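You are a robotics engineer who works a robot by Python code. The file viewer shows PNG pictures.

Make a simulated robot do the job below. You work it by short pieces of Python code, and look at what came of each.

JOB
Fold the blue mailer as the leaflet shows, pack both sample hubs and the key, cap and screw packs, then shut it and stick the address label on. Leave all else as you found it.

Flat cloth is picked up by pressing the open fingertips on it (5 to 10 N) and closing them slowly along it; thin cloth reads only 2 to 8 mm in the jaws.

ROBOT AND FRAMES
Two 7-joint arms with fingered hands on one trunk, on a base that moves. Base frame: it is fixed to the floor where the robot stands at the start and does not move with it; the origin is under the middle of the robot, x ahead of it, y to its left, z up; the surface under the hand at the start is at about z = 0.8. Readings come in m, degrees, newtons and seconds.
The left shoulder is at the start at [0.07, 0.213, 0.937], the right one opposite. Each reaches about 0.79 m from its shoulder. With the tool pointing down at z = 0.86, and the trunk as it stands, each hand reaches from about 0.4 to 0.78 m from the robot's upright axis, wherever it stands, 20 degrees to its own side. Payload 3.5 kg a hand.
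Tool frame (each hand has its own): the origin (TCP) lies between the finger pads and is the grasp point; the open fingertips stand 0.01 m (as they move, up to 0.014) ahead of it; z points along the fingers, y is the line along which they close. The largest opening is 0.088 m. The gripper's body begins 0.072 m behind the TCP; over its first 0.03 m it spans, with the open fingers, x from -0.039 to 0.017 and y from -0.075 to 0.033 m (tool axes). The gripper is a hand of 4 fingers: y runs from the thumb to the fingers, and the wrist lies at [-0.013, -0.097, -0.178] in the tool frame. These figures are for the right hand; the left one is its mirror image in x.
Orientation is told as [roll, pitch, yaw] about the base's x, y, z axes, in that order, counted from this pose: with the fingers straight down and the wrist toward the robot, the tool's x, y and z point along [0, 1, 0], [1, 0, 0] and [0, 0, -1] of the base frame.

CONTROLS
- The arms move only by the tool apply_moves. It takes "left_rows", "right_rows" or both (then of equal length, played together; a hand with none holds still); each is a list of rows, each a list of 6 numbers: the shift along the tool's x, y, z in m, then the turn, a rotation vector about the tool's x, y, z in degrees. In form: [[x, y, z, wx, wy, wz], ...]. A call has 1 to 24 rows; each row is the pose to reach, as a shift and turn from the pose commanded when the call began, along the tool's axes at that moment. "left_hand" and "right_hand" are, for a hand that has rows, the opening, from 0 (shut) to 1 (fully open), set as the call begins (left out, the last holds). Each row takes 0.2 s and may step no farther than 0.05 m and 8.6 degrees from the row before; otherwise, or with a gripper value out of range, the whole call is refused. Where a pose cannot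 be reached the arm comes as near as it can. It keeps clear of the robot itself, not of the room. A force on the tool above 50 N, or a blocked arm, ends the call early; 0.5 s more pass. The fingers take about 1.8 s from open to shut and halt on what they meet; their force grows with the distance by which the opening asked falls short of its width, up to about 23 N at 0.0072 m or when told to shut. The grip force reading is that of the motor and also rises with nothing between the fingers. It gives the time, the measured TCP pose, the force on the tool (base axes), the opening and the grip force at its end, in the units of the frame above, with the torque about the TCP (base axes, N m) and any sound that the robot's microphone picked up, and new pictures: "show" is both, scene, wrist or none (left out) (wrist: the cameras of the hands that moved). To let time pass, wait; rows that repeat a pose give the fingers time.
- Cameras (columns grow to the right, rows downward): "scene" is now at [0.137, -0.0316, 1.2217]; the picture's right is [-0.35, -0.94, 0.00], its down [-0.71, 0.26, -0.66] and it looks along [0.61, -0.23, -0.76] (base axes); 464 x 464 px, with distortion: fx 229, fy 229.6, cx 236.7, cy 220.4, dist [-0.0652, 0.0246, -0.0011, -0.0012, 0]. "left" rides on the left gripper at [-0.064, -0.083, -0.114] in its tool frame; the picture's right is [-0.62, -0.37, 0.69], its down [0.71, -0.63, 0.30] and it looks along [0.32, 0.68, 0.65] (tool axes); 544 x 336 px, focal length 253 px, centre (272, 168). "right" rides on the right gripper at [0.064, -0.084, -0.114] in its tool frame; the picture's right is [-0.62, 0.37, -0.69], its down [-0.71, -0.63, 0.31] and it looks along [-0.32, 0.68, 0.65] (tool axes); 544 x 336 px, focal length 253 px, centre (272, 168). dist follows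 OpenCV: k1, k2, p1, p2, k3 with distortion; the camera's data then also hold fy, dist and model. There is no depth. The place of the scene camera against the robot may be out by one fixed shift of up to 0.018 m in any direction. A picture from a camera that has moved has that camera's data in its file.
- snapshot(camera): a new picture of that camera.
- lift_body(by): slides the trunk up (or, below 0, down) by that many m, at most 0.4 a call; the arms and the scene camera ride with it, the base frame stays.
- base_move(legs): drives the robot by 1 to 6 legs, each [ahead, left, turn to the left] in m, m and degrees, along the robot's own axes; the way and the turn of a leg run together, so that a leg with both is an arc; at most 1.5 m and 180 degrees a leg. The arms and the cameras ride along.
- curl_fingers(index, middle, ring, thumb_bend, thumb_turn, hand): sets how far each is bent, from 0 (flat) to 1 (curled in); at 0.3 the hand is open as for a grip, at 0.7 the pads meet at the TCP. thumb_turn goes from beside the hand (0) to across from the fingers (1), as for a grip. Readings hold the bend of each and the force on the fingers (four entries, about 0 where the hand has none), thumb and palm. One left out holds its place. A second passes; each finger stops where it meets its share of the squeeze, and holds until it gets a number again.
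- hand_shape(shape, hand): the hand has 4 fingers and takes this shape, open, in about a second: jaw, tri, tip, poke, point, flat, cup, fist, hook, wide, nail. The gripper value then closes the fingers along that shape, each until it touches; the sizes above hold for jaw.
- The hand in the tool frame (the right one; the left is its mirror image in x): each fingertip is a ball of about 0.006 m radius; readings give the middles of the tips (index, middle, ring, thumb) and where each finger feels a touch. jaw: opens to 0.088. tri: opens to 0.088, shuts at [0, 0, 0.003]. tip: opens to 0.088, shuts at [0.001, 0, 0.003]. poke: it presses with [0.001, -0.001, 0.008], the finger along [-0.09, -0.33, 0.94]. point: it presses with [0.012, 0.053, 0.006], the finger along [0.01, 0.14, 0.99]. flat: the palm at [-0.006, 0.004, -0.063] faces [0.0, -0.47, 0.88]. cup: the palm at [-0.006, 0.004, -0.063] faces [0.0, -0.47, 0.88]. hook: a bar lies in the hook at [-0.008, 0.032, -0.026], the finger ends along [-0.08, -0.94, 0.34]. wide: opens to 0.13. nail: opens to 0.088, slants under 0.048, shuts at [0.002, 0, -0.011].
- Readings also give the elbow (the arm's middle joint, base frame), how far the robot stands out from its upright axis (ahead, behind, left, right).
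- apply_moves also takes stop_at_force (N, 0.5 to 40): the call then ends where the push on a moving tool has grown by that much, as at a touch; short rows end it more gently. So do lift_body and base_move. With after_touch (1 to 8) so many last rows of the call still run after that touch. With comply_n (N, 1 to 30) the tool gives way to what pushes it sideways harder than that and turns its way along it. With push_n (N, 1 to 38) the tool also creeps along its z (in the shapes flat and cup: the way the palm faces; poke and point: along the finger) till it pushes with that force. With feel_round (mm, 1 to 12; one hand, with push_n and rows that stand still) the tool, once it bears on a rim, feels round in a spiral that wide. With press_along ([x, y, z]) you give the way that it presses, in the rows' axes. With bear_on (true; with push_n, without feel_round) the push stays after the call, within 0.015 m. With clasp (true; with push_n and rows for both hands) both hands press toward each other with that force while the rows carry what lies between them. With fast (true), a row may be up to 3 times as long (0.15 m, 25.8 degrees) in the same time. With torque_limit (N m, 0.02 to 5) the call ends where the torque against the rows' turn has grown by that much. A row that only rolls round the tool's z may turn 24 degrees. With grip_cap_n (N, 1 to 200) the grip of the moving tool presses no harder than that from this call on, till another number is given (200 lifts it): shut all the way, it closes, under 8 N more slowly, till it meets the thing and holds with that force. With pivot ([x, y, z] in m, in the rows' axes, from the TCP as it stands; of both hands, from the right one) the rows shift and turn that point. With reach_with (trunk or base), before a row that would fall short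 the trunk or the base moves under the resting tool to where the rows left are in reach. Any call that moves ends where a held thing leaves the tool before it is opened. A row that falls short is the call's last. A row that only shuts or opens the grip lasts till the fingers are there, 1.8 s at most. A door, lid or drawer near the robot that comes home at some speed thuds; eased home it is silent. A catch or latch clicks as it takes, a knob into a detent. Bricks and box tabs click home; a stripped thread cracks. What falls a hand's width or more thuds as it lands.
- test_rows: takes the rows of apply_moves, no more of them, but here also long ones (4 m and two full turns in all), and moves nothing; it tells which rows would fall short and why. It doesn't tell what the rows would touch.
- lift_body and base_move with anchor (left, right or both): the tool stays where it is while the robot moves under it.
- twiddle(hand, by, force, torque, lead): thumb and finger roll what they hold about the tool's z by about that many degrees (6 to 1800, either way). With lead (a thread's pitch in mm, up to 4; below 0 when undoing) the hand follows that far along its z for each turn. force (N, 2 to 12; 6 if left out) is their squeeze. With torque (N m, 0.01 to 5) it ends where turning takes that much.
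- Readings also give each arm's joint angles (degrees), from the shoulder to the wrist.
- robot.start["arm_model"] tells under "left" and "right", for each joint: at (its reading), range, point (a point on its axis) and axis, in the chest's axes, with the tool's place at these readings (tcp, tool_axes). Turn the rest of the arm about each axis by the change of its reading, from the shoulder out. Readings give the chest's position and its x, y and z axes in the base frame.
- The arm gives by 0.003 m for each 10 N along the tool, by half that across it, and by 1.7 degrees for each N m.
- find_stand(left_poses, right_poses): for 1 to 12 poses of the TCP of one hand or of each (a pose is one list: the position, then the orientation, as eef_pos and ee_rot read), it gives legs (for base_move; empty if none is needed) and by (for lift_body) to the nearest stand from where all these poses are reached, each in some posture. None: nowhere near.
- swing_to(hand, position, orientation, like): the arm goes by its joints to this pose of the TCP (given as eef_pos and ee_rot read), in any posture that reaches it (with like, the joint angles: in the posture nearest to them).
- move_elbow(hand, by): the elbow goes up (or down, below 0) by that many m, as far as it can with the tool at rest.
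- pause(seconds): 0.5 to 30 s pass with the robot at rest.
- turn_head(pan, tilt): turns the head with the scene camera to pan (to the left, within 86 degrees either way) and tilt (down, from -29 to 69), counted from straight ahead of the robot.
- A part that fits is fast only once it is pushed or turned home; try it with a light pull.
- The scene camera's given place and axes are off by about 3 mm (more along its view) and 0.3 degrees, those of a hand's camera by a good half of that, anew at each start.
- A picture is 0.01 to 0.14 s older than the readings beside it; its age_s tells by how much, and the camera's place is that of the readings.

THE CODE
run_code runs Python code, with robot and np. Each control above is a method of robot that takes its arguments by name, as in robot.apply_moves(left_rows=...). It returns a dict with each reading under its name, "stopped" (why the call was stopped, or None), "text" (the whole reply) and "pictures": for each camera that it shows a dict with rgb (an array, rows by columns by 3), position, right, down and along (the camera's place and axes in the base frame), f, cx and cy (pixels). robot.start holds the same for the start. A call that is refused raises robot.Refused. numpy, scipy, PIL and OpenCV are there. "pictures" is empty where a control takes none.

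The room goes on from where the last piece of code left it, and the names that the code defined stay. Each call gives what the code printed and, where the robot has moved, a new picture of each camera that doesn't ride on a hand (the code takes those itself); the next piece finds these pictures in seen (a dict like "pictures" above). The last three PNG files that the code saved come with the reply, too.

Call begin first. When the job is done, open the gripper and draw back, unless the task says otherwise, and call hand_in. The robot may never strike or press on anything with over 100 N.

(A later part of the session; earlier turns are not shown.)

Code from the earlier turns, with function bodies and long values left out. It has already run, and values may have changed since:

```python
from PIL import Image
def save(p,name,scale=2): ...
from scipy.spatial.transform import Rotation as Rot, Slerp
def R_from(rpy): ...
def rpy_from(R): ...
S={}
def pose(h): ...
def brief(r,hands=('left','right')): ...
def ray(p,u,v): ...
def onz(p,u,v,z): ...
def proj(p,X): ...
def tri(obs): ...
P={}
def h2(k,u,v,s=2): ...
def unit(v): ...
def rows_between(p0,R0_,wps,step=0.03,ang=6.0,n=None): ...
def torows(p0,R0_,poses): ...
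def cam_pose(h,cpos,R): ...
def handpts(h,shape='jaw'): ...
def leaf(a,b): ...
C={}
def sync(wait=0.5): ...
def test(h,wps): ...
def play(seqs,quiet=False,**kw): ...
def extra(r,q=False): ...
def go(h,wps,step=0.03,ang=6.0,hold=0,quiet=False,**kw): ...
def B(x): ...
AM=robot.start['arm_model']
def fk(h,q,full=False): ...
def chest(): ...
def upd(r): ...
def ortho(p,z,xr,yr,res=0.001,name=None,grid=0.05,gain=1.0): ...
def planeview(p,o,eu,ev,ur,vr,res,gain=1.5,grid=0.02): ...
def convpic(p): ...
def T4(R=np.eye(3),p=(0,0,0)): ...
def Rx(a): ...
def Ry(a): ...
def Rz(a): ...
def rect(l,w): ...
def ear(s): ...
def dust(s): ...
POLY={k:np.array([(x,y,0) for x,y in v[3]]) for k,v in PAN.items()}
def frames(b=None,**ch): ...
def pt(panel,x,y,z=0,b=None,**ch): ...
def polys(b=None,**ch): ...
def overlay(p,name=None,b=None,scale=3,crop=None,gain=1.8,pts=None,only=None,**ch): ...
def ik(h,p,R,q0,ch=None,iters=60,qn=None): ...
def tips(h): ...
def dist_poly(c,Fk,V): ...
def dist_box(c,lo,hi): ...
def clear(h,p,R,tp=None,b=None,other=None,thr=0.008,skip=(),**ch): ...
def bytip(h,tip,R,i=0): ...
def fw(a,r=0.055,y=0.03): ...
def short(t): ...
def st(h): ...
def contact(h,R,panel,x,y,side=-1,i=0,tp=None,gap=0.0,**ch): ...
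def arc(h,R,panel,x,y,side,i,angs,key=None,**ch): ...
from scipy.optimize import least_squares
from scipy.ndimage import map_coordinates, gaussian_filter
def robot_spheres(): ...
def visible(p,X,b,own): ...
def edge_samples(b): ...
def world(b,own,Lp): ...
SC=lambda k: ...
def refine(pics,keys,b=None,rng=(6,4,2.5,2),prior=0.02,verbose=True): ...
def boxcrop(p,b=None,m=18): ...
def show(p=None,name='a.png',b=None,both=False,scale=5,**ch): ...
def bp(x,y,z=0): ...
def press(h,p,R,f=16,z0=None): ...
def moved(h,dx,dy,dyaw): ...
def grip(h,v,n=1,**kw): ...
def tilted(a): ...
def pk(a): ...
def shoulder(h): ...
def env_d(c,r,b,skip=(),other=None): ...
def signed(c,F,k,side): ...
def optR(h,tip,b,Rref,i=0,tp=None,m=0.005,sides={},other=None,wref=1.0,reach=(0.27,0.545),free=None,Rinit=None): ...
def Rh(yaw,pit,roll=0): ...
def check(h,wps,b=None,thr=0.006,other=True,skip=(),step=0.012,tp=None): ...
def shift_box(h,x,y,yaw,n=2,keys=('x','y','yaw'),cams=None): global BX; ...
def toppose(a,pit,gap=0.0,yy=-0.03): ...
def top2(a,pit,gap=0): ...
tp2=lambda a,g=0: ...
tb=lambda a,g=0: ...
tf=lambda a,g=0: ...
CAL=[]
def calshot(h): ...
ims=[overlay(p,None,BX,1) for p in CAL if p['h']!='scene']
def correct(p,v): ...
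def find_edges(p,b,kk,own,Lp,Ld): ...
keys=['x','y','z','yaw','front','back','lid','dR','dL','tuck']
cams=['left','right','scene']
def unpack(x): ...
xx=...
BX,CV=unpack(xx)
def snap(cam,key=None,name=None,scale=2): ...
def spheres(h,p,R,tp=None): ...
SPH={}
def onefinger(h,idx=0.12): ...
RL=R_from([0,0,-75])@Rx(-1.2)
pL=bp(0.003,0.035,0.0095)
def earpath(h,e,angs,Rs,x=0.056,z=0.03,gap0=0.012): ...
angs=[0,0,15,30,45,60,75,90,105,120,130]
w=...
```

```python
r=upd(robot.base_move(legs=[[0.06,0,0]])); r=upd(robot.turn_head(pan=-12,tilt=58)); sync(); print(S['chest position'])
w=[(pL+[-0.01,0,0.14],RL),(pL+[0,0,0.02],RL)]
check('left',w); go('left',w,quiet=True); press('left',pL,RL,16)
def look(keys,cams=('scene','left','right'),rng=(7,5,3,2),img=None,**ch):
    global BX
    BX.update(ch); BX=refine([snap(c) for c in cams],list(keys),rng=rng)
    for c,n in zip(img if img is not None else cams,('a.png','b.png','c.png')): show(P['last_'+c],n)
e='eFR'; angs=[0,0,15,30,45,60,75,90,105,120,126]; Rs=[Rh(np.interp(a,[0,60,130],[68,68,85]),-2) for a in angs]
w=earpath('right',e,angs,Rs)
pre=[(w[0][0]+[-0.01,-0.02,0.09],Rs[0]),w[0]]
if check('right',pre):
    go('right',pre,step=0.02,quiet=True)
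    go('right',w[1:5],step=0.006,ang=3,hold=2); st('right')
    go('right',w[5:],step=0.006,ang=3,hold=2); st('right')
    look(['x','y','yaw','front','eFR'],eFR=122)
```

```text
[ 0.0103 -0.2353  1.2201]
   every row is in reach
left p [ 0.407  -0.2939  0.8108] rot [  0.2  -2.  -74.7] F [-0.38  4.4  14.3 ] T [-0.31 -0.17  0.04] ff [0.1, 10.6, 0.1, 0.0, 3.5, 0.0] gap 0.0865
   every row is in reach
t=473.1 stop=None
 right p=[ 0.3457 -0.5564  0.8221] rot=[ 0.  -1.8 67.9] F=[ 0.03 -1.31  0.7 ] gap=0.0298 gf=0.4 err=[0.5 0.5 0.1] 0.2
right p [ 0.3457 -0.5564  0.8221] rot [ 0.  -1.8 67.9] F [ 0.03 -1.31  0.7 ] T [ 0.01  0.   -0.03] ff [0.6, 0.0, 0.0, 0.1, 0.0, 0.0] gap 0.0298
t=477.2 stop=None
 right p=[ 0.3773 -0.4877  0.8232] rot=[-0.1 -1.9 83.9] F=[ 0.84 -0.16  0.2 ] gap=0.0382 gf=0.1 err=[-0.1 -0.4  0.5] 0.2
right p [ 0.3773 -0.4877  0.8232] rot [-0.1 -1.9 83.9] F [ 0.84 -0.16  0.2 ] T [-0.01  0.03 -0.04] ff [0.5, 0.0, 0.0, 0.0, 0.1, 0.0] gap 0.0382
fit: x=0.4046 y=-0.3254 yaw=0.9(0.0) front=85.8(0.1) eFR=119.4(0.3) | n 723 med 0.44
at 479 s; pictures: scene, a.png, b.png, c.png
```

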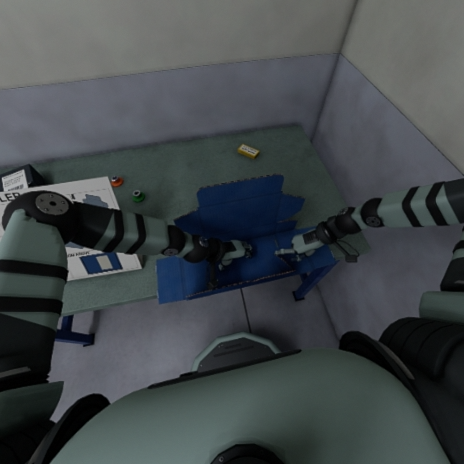

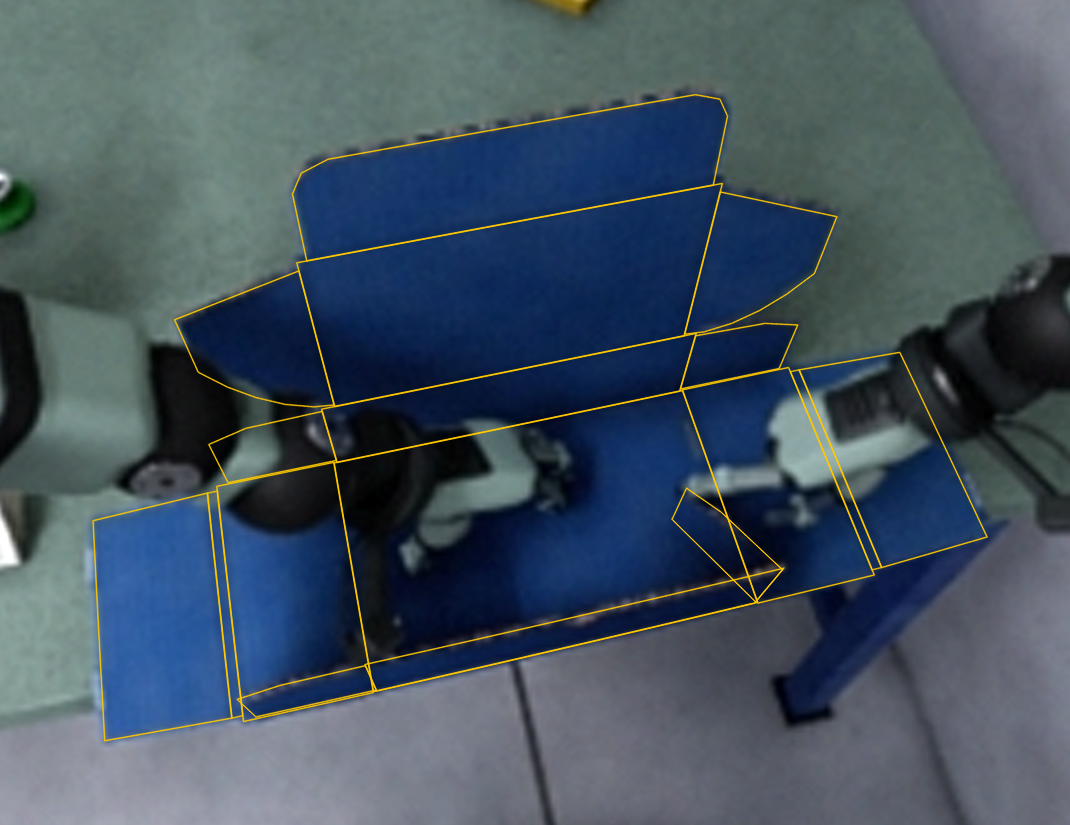

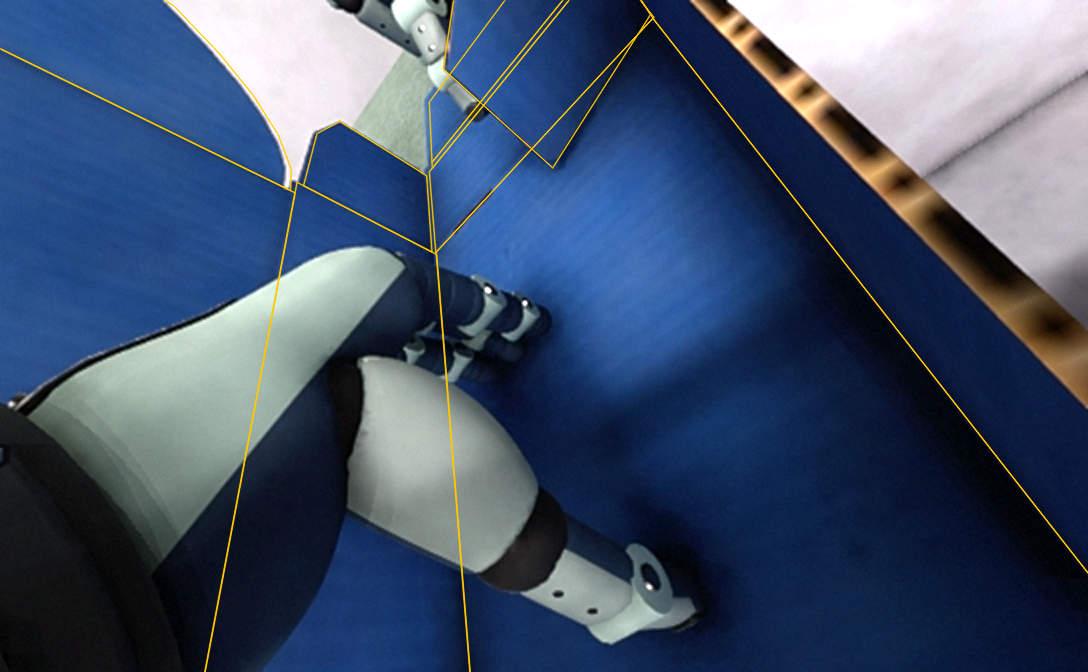

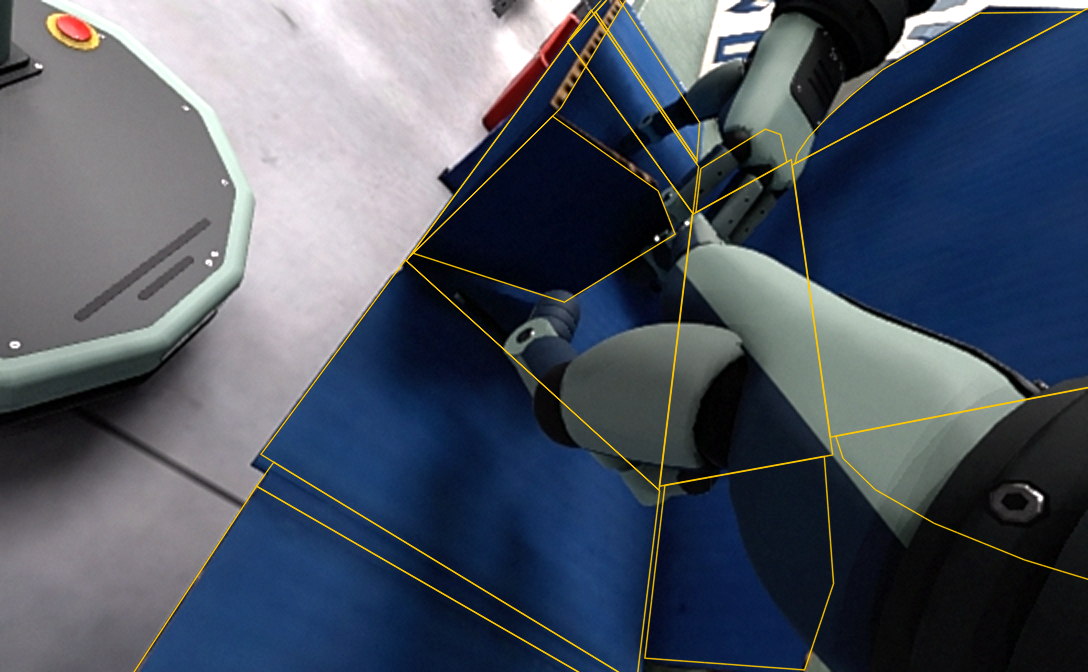

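```python
def earmove(h,e,angs,yaws,x=0.054,z=0.03,pit=-2):
    Rs=[Rh(y,pit) for y in np.broadcast_to(yaws,len(angs))]
    return earpath(h,e,angs,Rs,x,z,gap0=0)
go('right',earmove('right','eFR',[128],84),step=0.004,hold=2,quiet=True)
go('right',earmove('right','eFR',[115,100,85,70],[84,82,78,72]),step=0.008,hold=2,quiet=True)
look(['x','y','yaw','front','eFR'],eFR=90,img=['scene','right'])
```

```text
fit: x=0.4048 y=-0.3251 yaw=1.0(0.0) front=82.7(0.1) eFR=92.5(0.6) | n 640 med 0.35
at 487 s; pictures: scene, a.png, b.png
```

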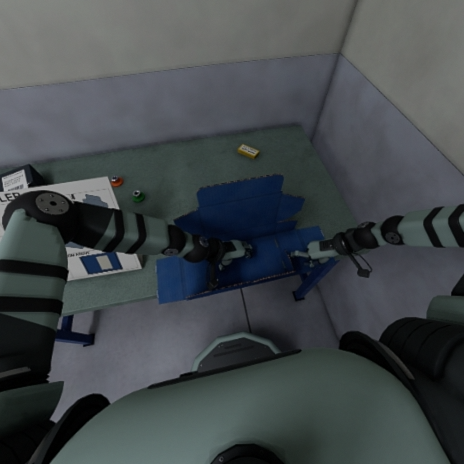

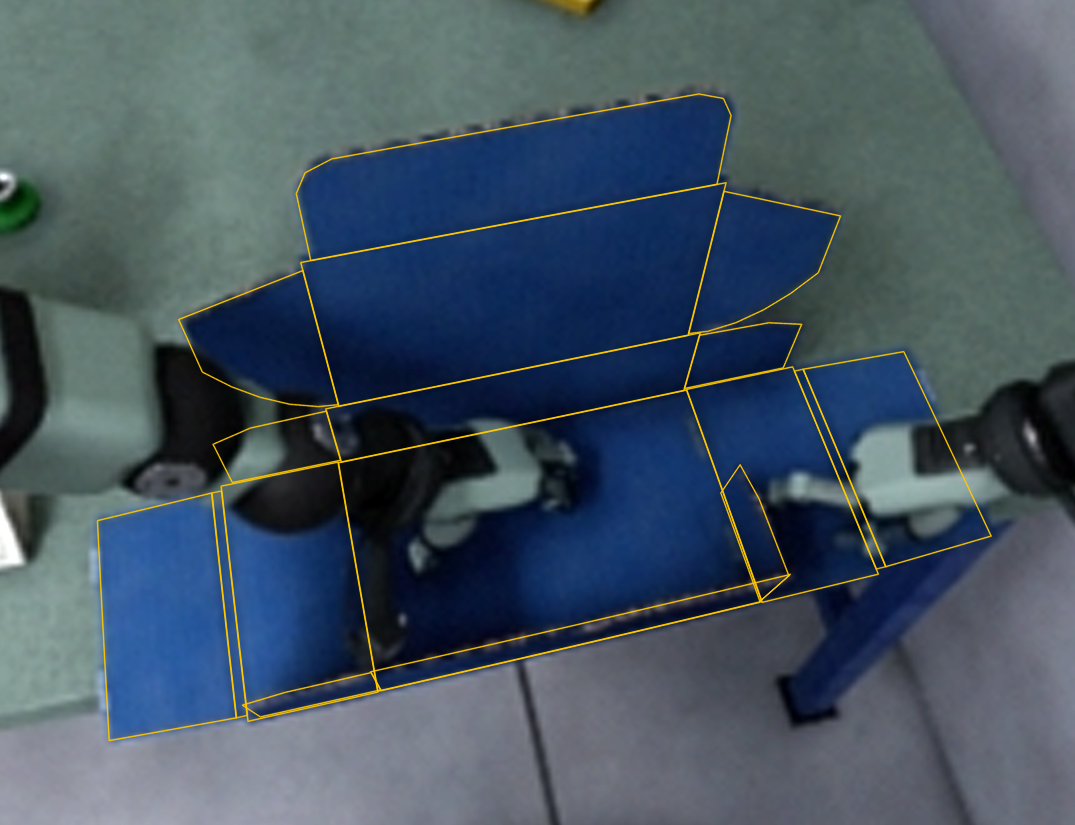

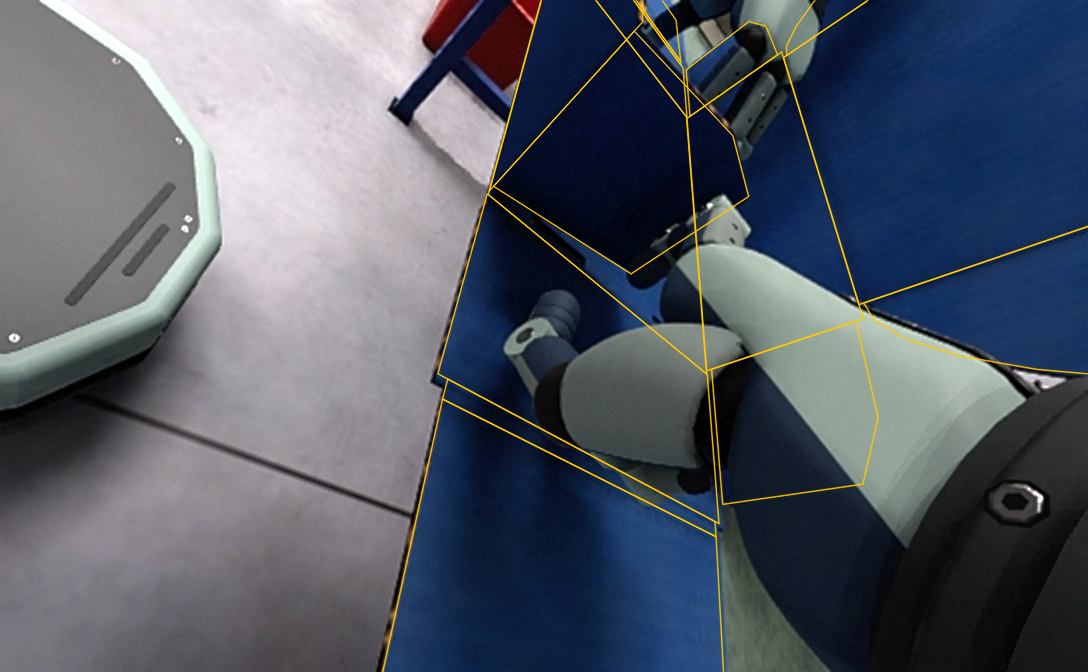

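```python
e='eBR'; angs=[0,0,15,30,45,60,75,90,105,118,127]; Rs=[Rh(np.interp(a,[0,60,130],[92,86,78]),-2) for a in angs]
w=earpath('right',e,angs,Rs,x=0.055)
p0,R=C['right']
pre=[(p0+[0,-0.06,0.01],R),(w[0][0]+[-0.05,-0.045,0.01],Rs[0]),(w[0][0]+[0,-0.04,0.01],Rs[0]),w[0]]
if check('right',pre):
    go('right',pre,step=0.015,quiet=True)
    go('right',w[1:5],step=0.006,ang=3,hold=2); st('right')
    go('right',w[5:],step=0.006,ang=3,hold=2); st('right')
    look(['x','y','yaw','back','eBR'],eBR=124,img=['scene','left'])
```

```text
near [ 0.504 -0.562  0.801] eBR:index 5
   every row is in reach
t=496.9 stop=None
 right p=[ 0.4503 -0.5548  0.8025] rot=[ 0.  -2.2 86.4] F=[ 6.86 -6.6   2.  ] gap=0.0269 gf=4.2 err=[ 4.6 -3.8  1.9] 1.1
right p [ 0.4503 -0.5548  0.8025] rot [ 0.  -2.2 86.4] F [ 6.86 -6.6   2.  ] T [ 0.36  0.23 -0.39] ff [8.1, 0.0, 0.0, 0.1, 0.1, 0.0] gap 0.0269
t=501.1 stop=None
 right p=[ 0.4208 -0.4857  0.7995] rot=[ 0.7 -3.  76.7] F=[  1.97 -17.32   1.  ] gap=0.0307 gf=11.1 err=[ 0.3 -7.4 -0.9] 2.0
right p [ 0.4208 -0.4857  0.7995] rot [ 0.7 -3.  76.7] F [  1.97 -17.32   1.  ] T [ 1.    0.41 -0.5 ] ff [15.3, 0.0, 0.1, 0.1, 6.9, 0.0] gap 0.0307
fit: x=0.4031 y=-0.3268 yaw=0.6(0.1) back=94.3(0.2) eBR=134.0(0.5) | n 240 med 0.43
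at 503 s; pictures: scene, a.png, b.png
```

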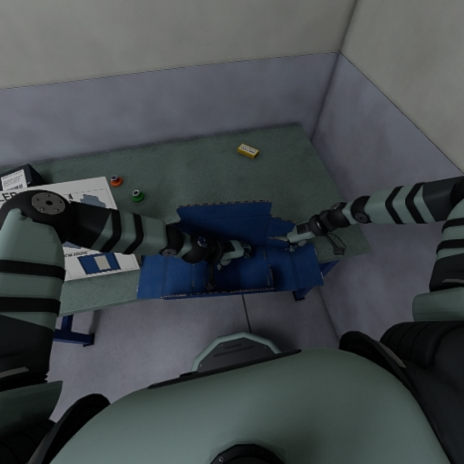

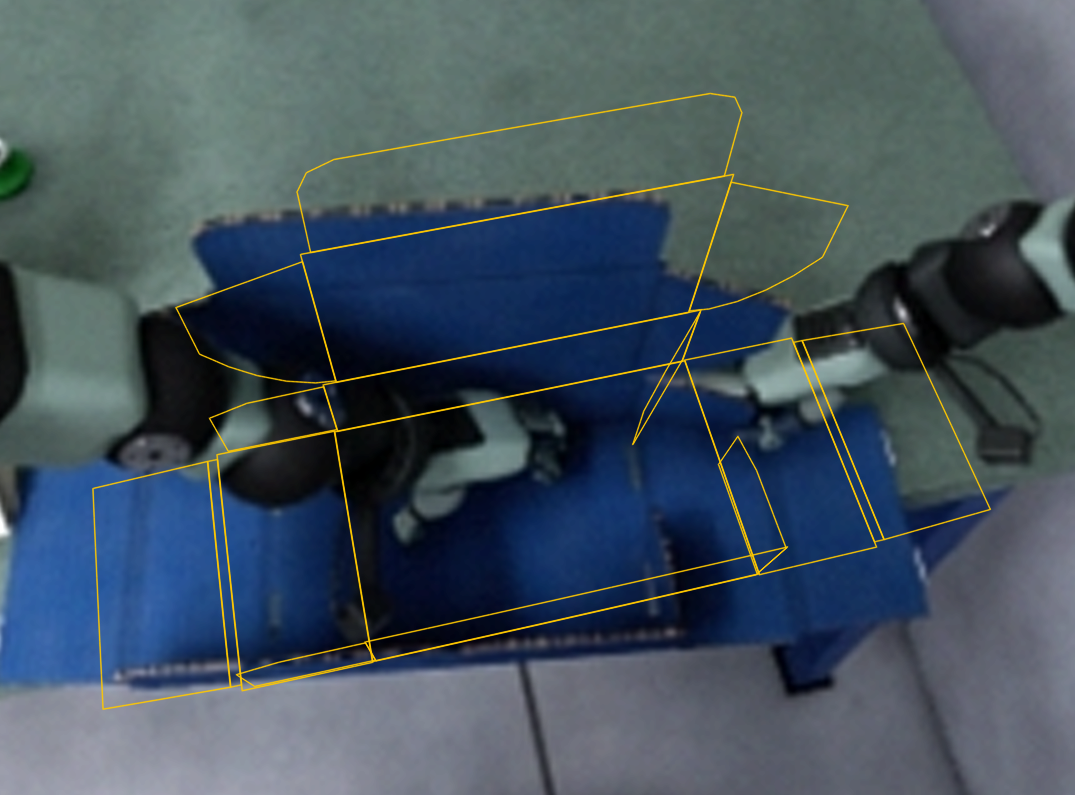

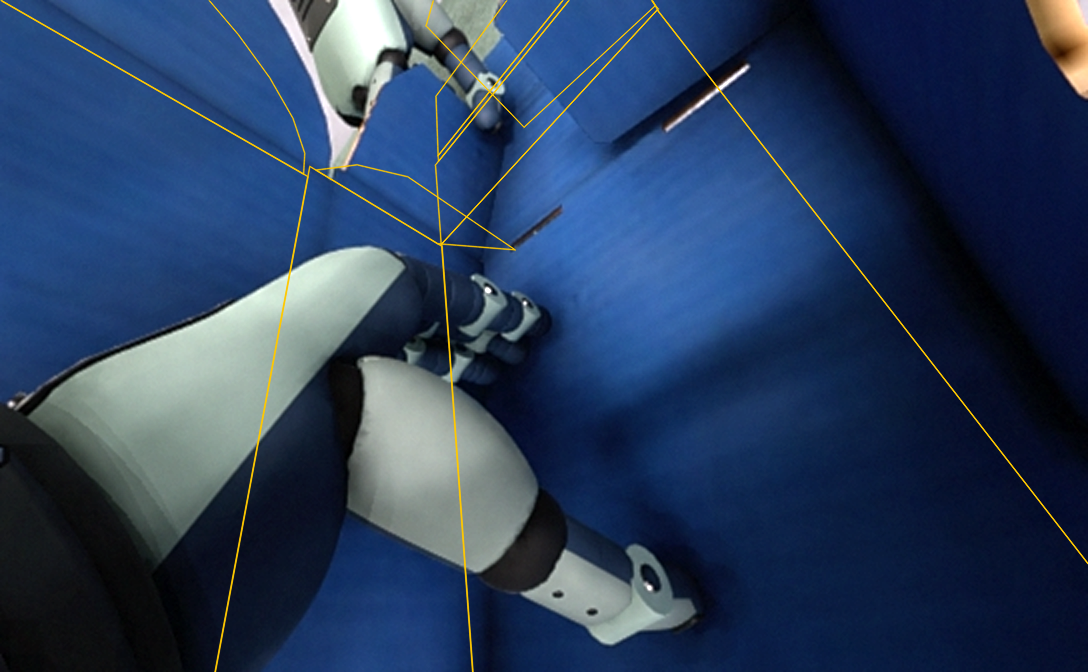

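```python
print(tips('right'),S['right_bend'],S['right_shape']); print([np.round(q[0],3) for q in w[:5]])
p0,R=pose('right'); print(p0+tips('right')@R.T)
st('left')
r=upd(robot.turn_head(pan=-25,tilt=58))
ps=snap('scene');pr=snap('right');pl=snap('left')
b=dict(BX,x=0.385,y=-0.285,yaw=-8,back=90,eBR=10,front=85)
b=refine([ps,pl,pr],['x','y','yaw','back','front','eBR','eFR'],b=b,rng=(14,10,7,5,3,2))
show(ps,b=b,both=True,scale=4);show(pr,'b.png',b=b,both=True);show(pl,'c.png',b=b)
```

```text
[[-0.0023  0.0631 -0.0281]
 [-0.0078 -0.0059 -0.0478]
 [-0.0204 -0.0079 -0.052 ]
 [ 0.0169  0.0228 -0.0201]] [0.17, 1.0, 1.0, 0.95, 0.85] fingers
[array([ 0.504, -0.562,  0.801]), array([ 0.492, -0.562,  0.801]), array([ 0.476, -0.562,  0.801]), array([ 0.46 , -0.558,  0.801]), array([ 0.446, -0.551,  0.801])]
[[ 0.4375 -0.4264  0.8308]
 [ 0.427  -0.4958  0.8468]
 [ 0.4388 -0.5009  0.8508]
 [ 0.4096 -0.4607  0.821 ]]
left p [ 0.4063 -0.2918  0.8111] rot [  0.6  -1.8 -74.7] F [-2.88 10.46 17.3 ] T [-0.24 -0.36  0.09] ff [0.1, 10.4, 6.4, 0.0, 6.4, 0.1] gap 0.079
fit: x=0.3868 y=-0.2725 yaw=-7.4(0.0) back=98.2(0.1) front=82.8(0.3) eBR=16.4(0.2) eFR=96.0(0.5) | n 496 med 0.52
at 508 s; pictures: scene, a.png, b.png, c.png
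```

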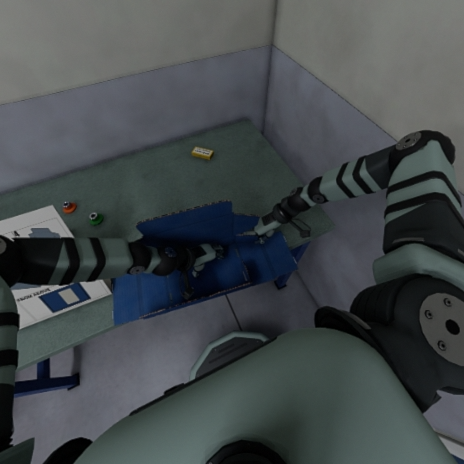

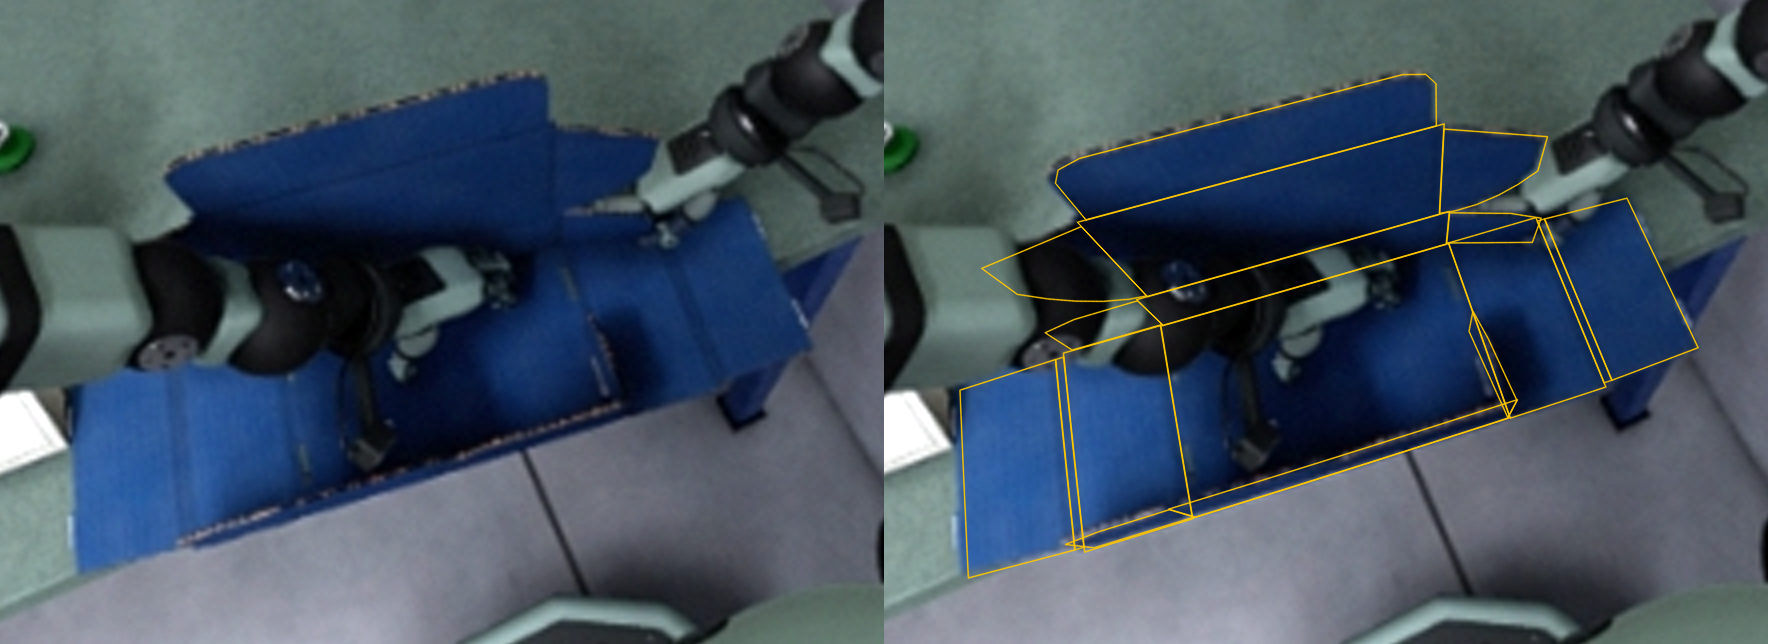

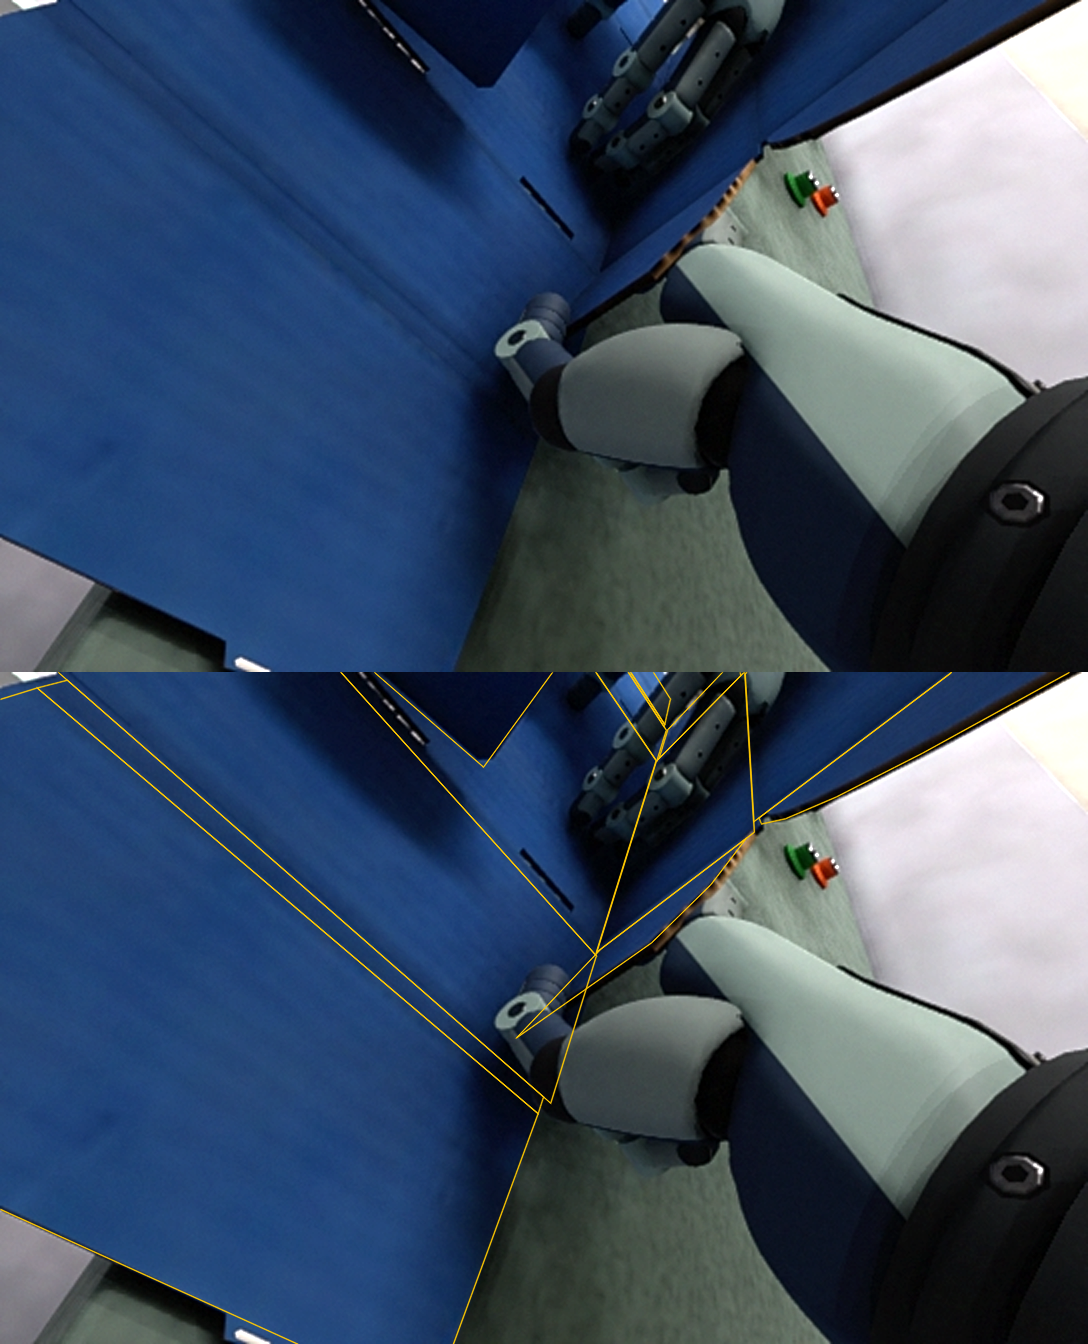

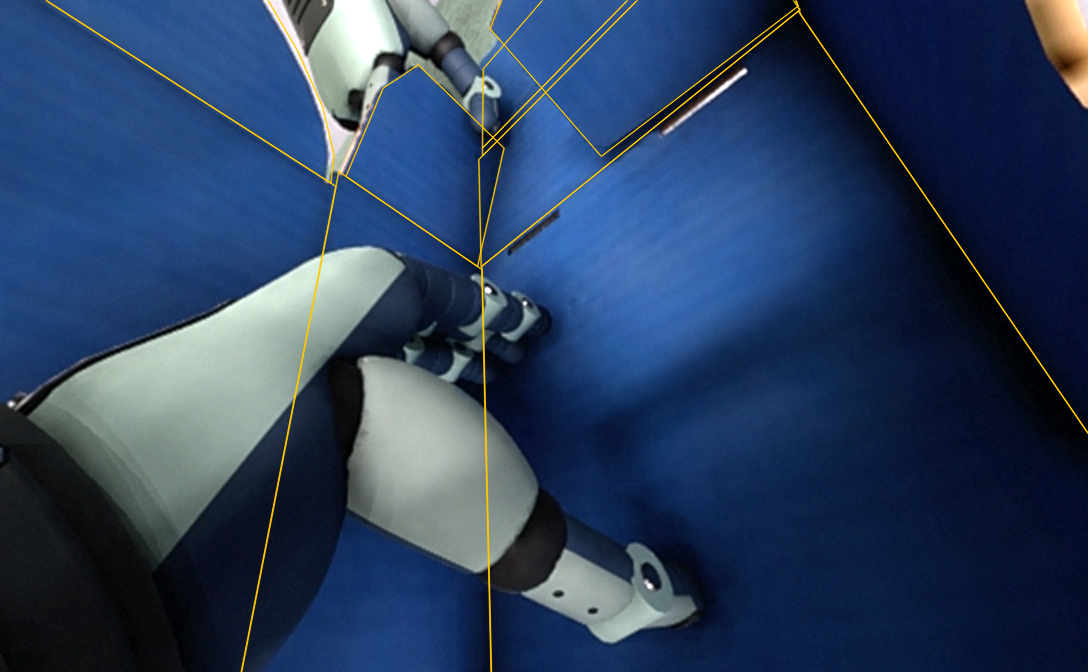

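```python
BX=b
p0,R=C['right']
go('right',[(p0+[0.0,-0.012,0],R),(p0+[0.0,-0.035,0.003],R),(p0+[0.0,-0.07,0.015],R)],step=0.004,hold=1); st('right')
go('right',[(p0+[-0.02,-0.10,0.12],R)],quiet=True); print(tips('right'),S['right_bend'])
r=upd(robot.turn_head(pan=5,tilt=58))
look(['x','y','yaw','back','front','eBR','eFR','lid'],eBR=8,back=94,img=['scene','right'])
ortho(P['last_scene'],0.802,(0.28,0.9),(-0.4,0.5),0.0008,'c.png',0.05,1.6); st('left')
```

```text
t=512.2 stop=stopped in row 10 (right hand): the held thing left the tool; the commanded pose is now the measured one
 right p=[ 0.4214 -0.5068  0.8033] rot=[ 0.3 -2.  78.2] F=[ 0.05 -1.41 -0.1 ] gap=0.0289 gf=0.8 err=[  0.9  41.5 -12.1] 0.3
  >> stopped in row 10 (right hand): the held thing left the tool; the commanded pose is now the measured one
right p [ 0.4214 -0.5068  0.8033] rot [ 0.3 -2.  78.2] F [ 0.05 -1.41 -0.1 ] T [-0.01  0.01 -0.03] ff [0.7, 0.0, 0.0, 0.0, 0.1, 0.0] gap 0.0289
[[-0.002   0.0662 -0.0293]
 [-0.0078 -0.0059 -0.0478]
 [-0.0204 -0.0079 -0.052 ]
 [ 0.0152  0.0257 -0.0233]] [0.14, 1.0, 1.0, 0.98, 0.87]
fit: x=0.3869 y=-0.2737 yaw=-8.4(0.0) back=94.6(0.2) front=83.4(0.2) eBR=6.4(0.2) eFR=93.7(0.4) lid=-0.3(0.3) | n 666 med 0.35
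left p [ 0.4066 -0.2944  0.811 ] rot [  0.2  -1.4 -75.2] F [ 0.37 -0.34  4.1 ] T [-0.14 -0.09  0.04] ff [0.1, 3.5, 0.0, 0.1, 0.1, 0.1] gap 0.0814
at 517 s; pictures: scene, a.png, b.png, c.png
```

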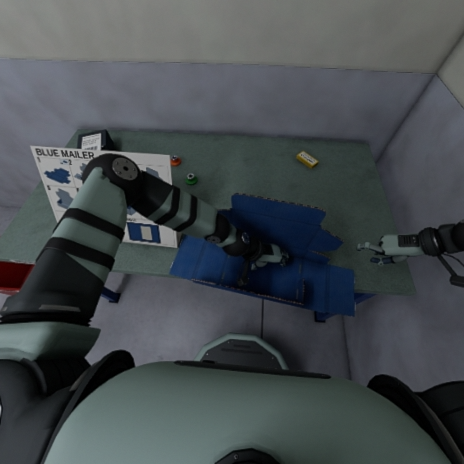

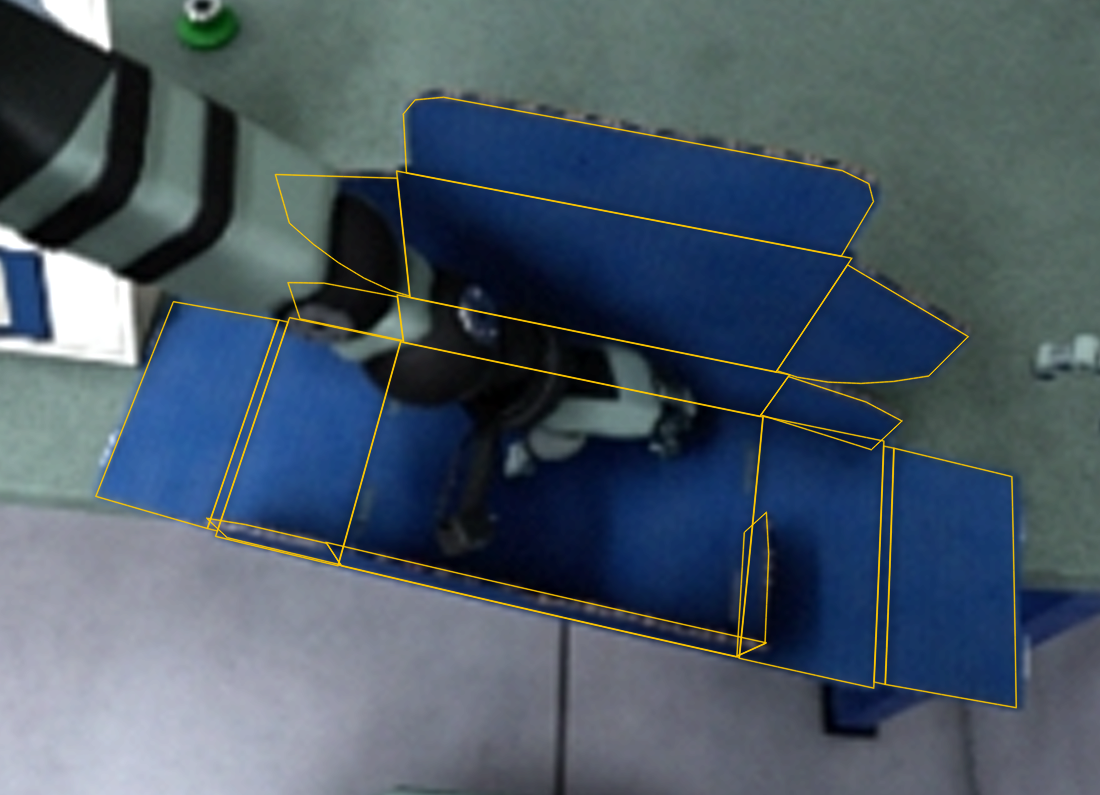

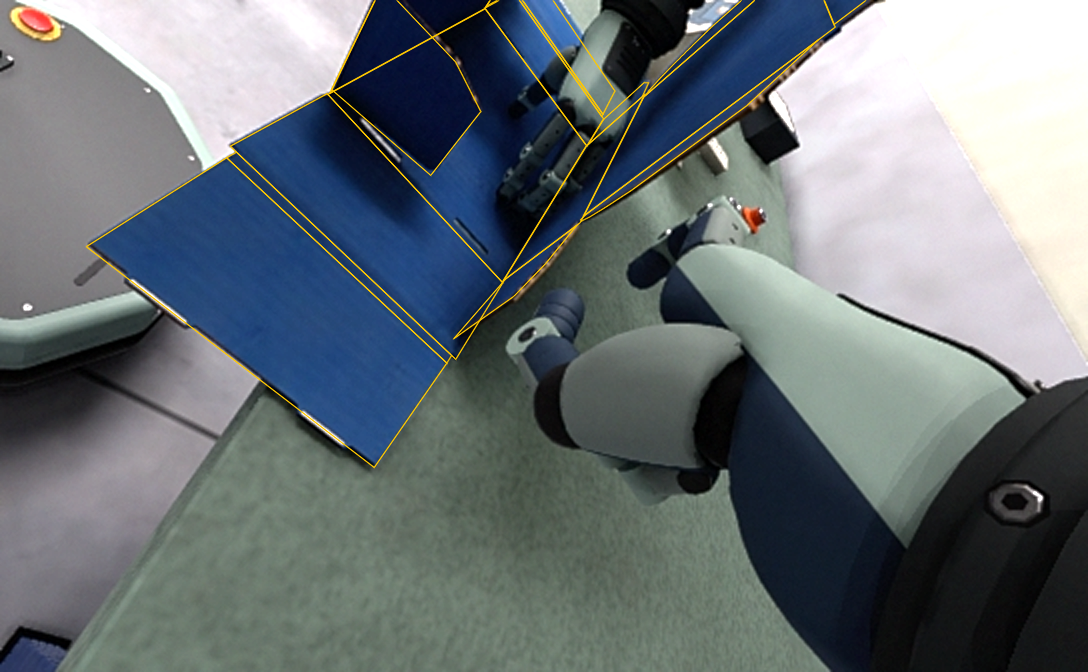

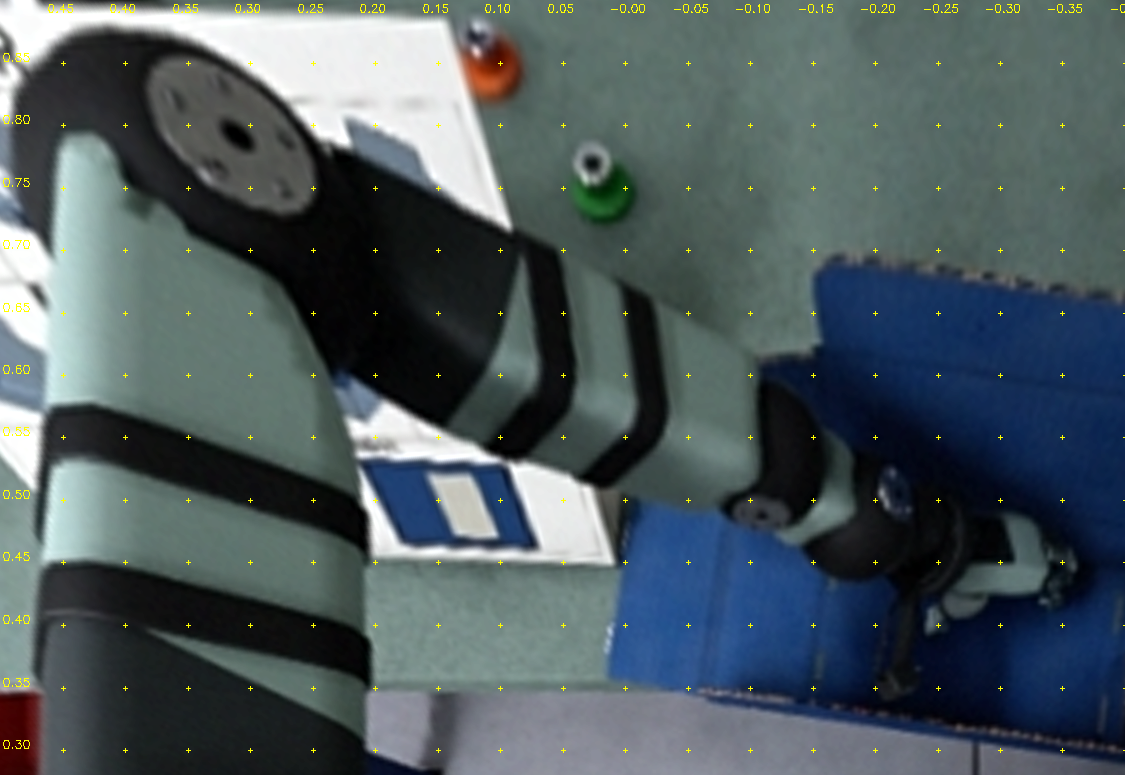

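```python
r=upd(robot.hand_shape(shape='tip',hand='right')); r=upd(robot.turn_head(pan=-15,tilt=58)); sync(1.0); print(tips('right'))
go('left',(C['left'][0]+[0,0,0.012],C['left'][1]),step=0.004,quiet=True)
RL=R_from([0,0,-78+BX['yaw']])@Rx(-1.8); pL=bp(0.0,0.05,0.0095)
go('left',(pL+[0,0,0.012],RL),step=0.01,quiet=True); press('left',pL,RL,18)
look(['x','y','yaw','back','eBR'],img=['scene'])
oth=spheres('left',*pose('left'))[:2]
R=Rh(45,-10)
wb=[(pt('lid',0.05,-0.085,0.00675+g,back=a)-R@tips('right')[0],R) for a,g in((94,0.02),(94,0),(86,0),(78,0))]
for q,a in zip(wb,(94,94,86,78)): print(clear('right',*q,other=pose('left'),back=a))
check('right',wb[:1])
```

```text
[[ 0.0003  0.0491  0.0019]
 [-0.0068 -0.003  -0.0393]
 [-0.0205 -0.0057 -0.0461]
 [ 0.0006 -0.0511  0.0011]]
left p [ 0.3941 -0.2261  0.8104] rot [  0.1  -1.9 -86.4] F [-0.87  6.04 17.8 ] T [-0.22 -0.09 -0.01] ff [0.1, 11.8, 0.0, 0.0, 5.5, 0.1] gap 0.0794
fit: x=0.3876 y=-0.2743 yaw=-8.4(0.0) back=94.6(0.0) eBR=5.9(0.3) | n 821 med 0.43

lid:index_tip -0,index 1,middle 5 | dR:palm -11,ring -9,middle 5
lid:index_tip -0,index 2 | dR:ring -2,palm -2
lid:index_tip -0,index 2 | dR:ring 2,palm 7
   near [ 0.393 -0.506  0.92 ] dR:index 1
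   near [ 0.392 -0.494  0.92 ] dR:index -3,index_tip -2
   near [ 0.391 -0.482  0.92 ] dR:middle -1,index_tip -0,index 0
   near [ 0.39 -0.47  0.92] dR:middle -4,palm -2,ring 3
   near [ 0.388 -0.459  0.92 ] dR:palm -8,ring -5,middle -1
   near [ 0.387 -0.447  0.92 ] dR:palm -14,ring -8,middle 4
   near [ 0.386 -0.435  0.92 ] dR:palm -9,ring -7
   near [ 0.385 -0.423  0.92 ] dR:palm -4,ring -2
   every row is in reach
at 537 s; pictures: scene, a.png
```

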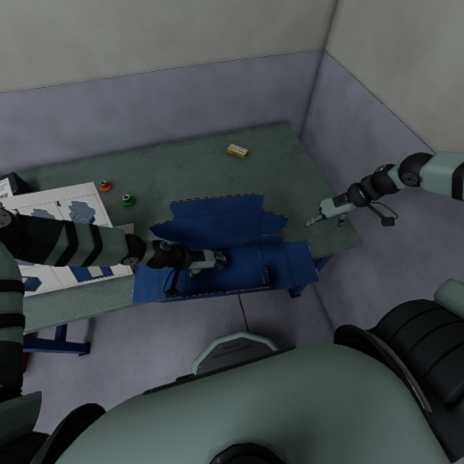

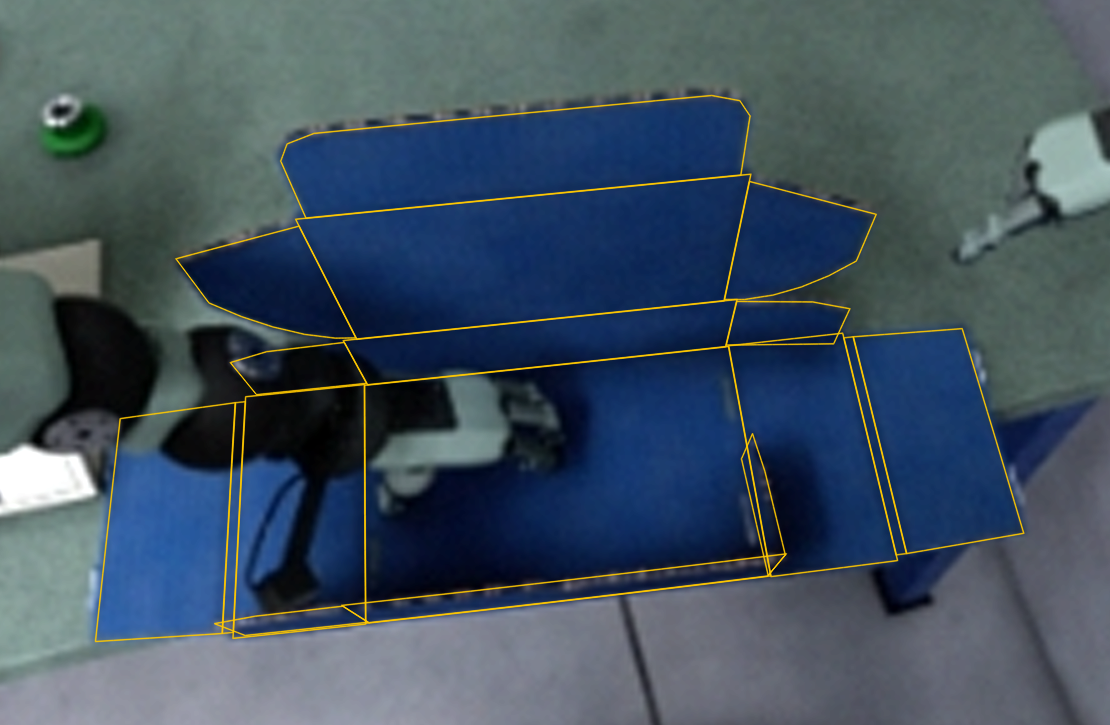

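```python
R=Rh(30,-28)
wb=[(pt('lid',0.085,-0.08,0.00675+g,back=a)-R@tips('right')[0],R) for a,g in((94.6,0.02),(94,0),(86,0),(77,0))]
for q,a in zip(wb,(94,94,86,77)): print(clear('right',*q,other=pose('left'),back=a))
pre=[(np.array([0.33,-0.56,0.95]),Rh(55,-15)),(wb[0][0]+[-0.01,-0.03,0],R),wb[0]]
if check('right',pre):
    go('right',pre,step=0.02,quiet=True)
    go('right',wb[1:],step=0.005,hold=2); go('right',[wb[1],wb[0]],step=0.008,hold=1,quiet=True)
    look(['x','y','yaw','back','eBR','lid'],back=81,img=['scene','right'])
```

```text
lid:index_tip -0,index 2
lid:index_tip 0,index 3
lid:index_tip -0,index 4
   right hand would fall short: row 2, 3 (row 2: joint 4 at its end (1 is at the shoulder); short by 0.026 m and 5.0 degrees; the last pose is in reach with the trunk moved by 0.05 m; with reach_with the robot looks for a place from which the rows are in reach)
at 540 s; pictures: scene
```

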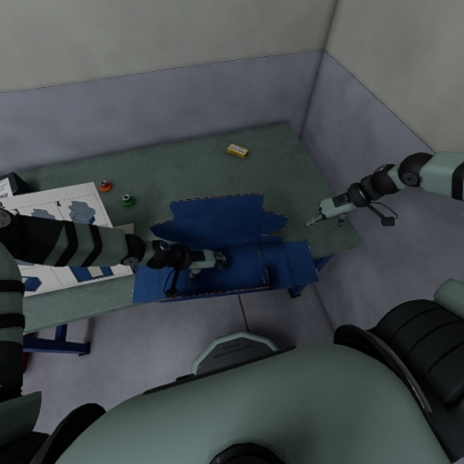

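```python
for j4 in(144,130,10,2):
    q=list(AM['right']['at']);q[3]=j4;q[4]=0;_,_,pts,_=fk('right',q,True);print(j4,np.linalg.norm(pts[5]-pts[1]),np.linalg.norm(pts[4]-pts[1]))
R=Rh(42,-30)
wb=[(pt('lid',0.068,-0.09,0.00675+g,back=a)-R@tips('right')[0],R) for a,g in((94.6,0.014),(94,0),(86,0),(77,0))]
for q,a in zip(wb,(94,94,86,77)): print(clear('right',*q,other=pose('left'),back=a))
pre=[(np.array([0.34,-0.57,0.93]),Rh(55,-20)),(wb[0][0]+[-0.006,-0.03,0],R),wb[0]]
if check('right',pre):
    go('right',pre,step=0.02,quiet=True)
    go('right',wb[1:],step=0.005,hold=2); go('right',[wb[1],wb[0]],step=0.008,hold=1,quiet=True)
    look(['x','y','yaw','back','eBR','lid'],back=81,img=['scene','right'])
```

```text
144 0.2370081291137667 0.22570995082179296
130 0.3013186525427462 0.2787920642582731
10 0.5917059323929885 0.5197433165147367
2 0.5898244708018671 0.5175642435954734

lid:index_tip -0,index 2 | dR:ring -0,palm 2
lid:index_tip -0,index 3 | dR:ring 2
lid:index_tip 0,index 3 | dR:ring 4
   every row is in reach
t=549.9 stop=None
 right p=[ 0.442  -0.4104  0.9226] rot=[ -0.  -29.9  42.3] F=[ 0.53 -0.72 -0.6 ] gap=0.0769 gf=0.1 err=[-2.6 -2.6  0.8] 0.3
fit: x=0.3877 y=-0.2748 yaw=-8.3(0.0) back=79.6(0.3) eBR=6.5(0.4) lid=1.8(0.4) | n 654 med 0.4
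at 554 s; pictures: scene, a.png, b.png
```

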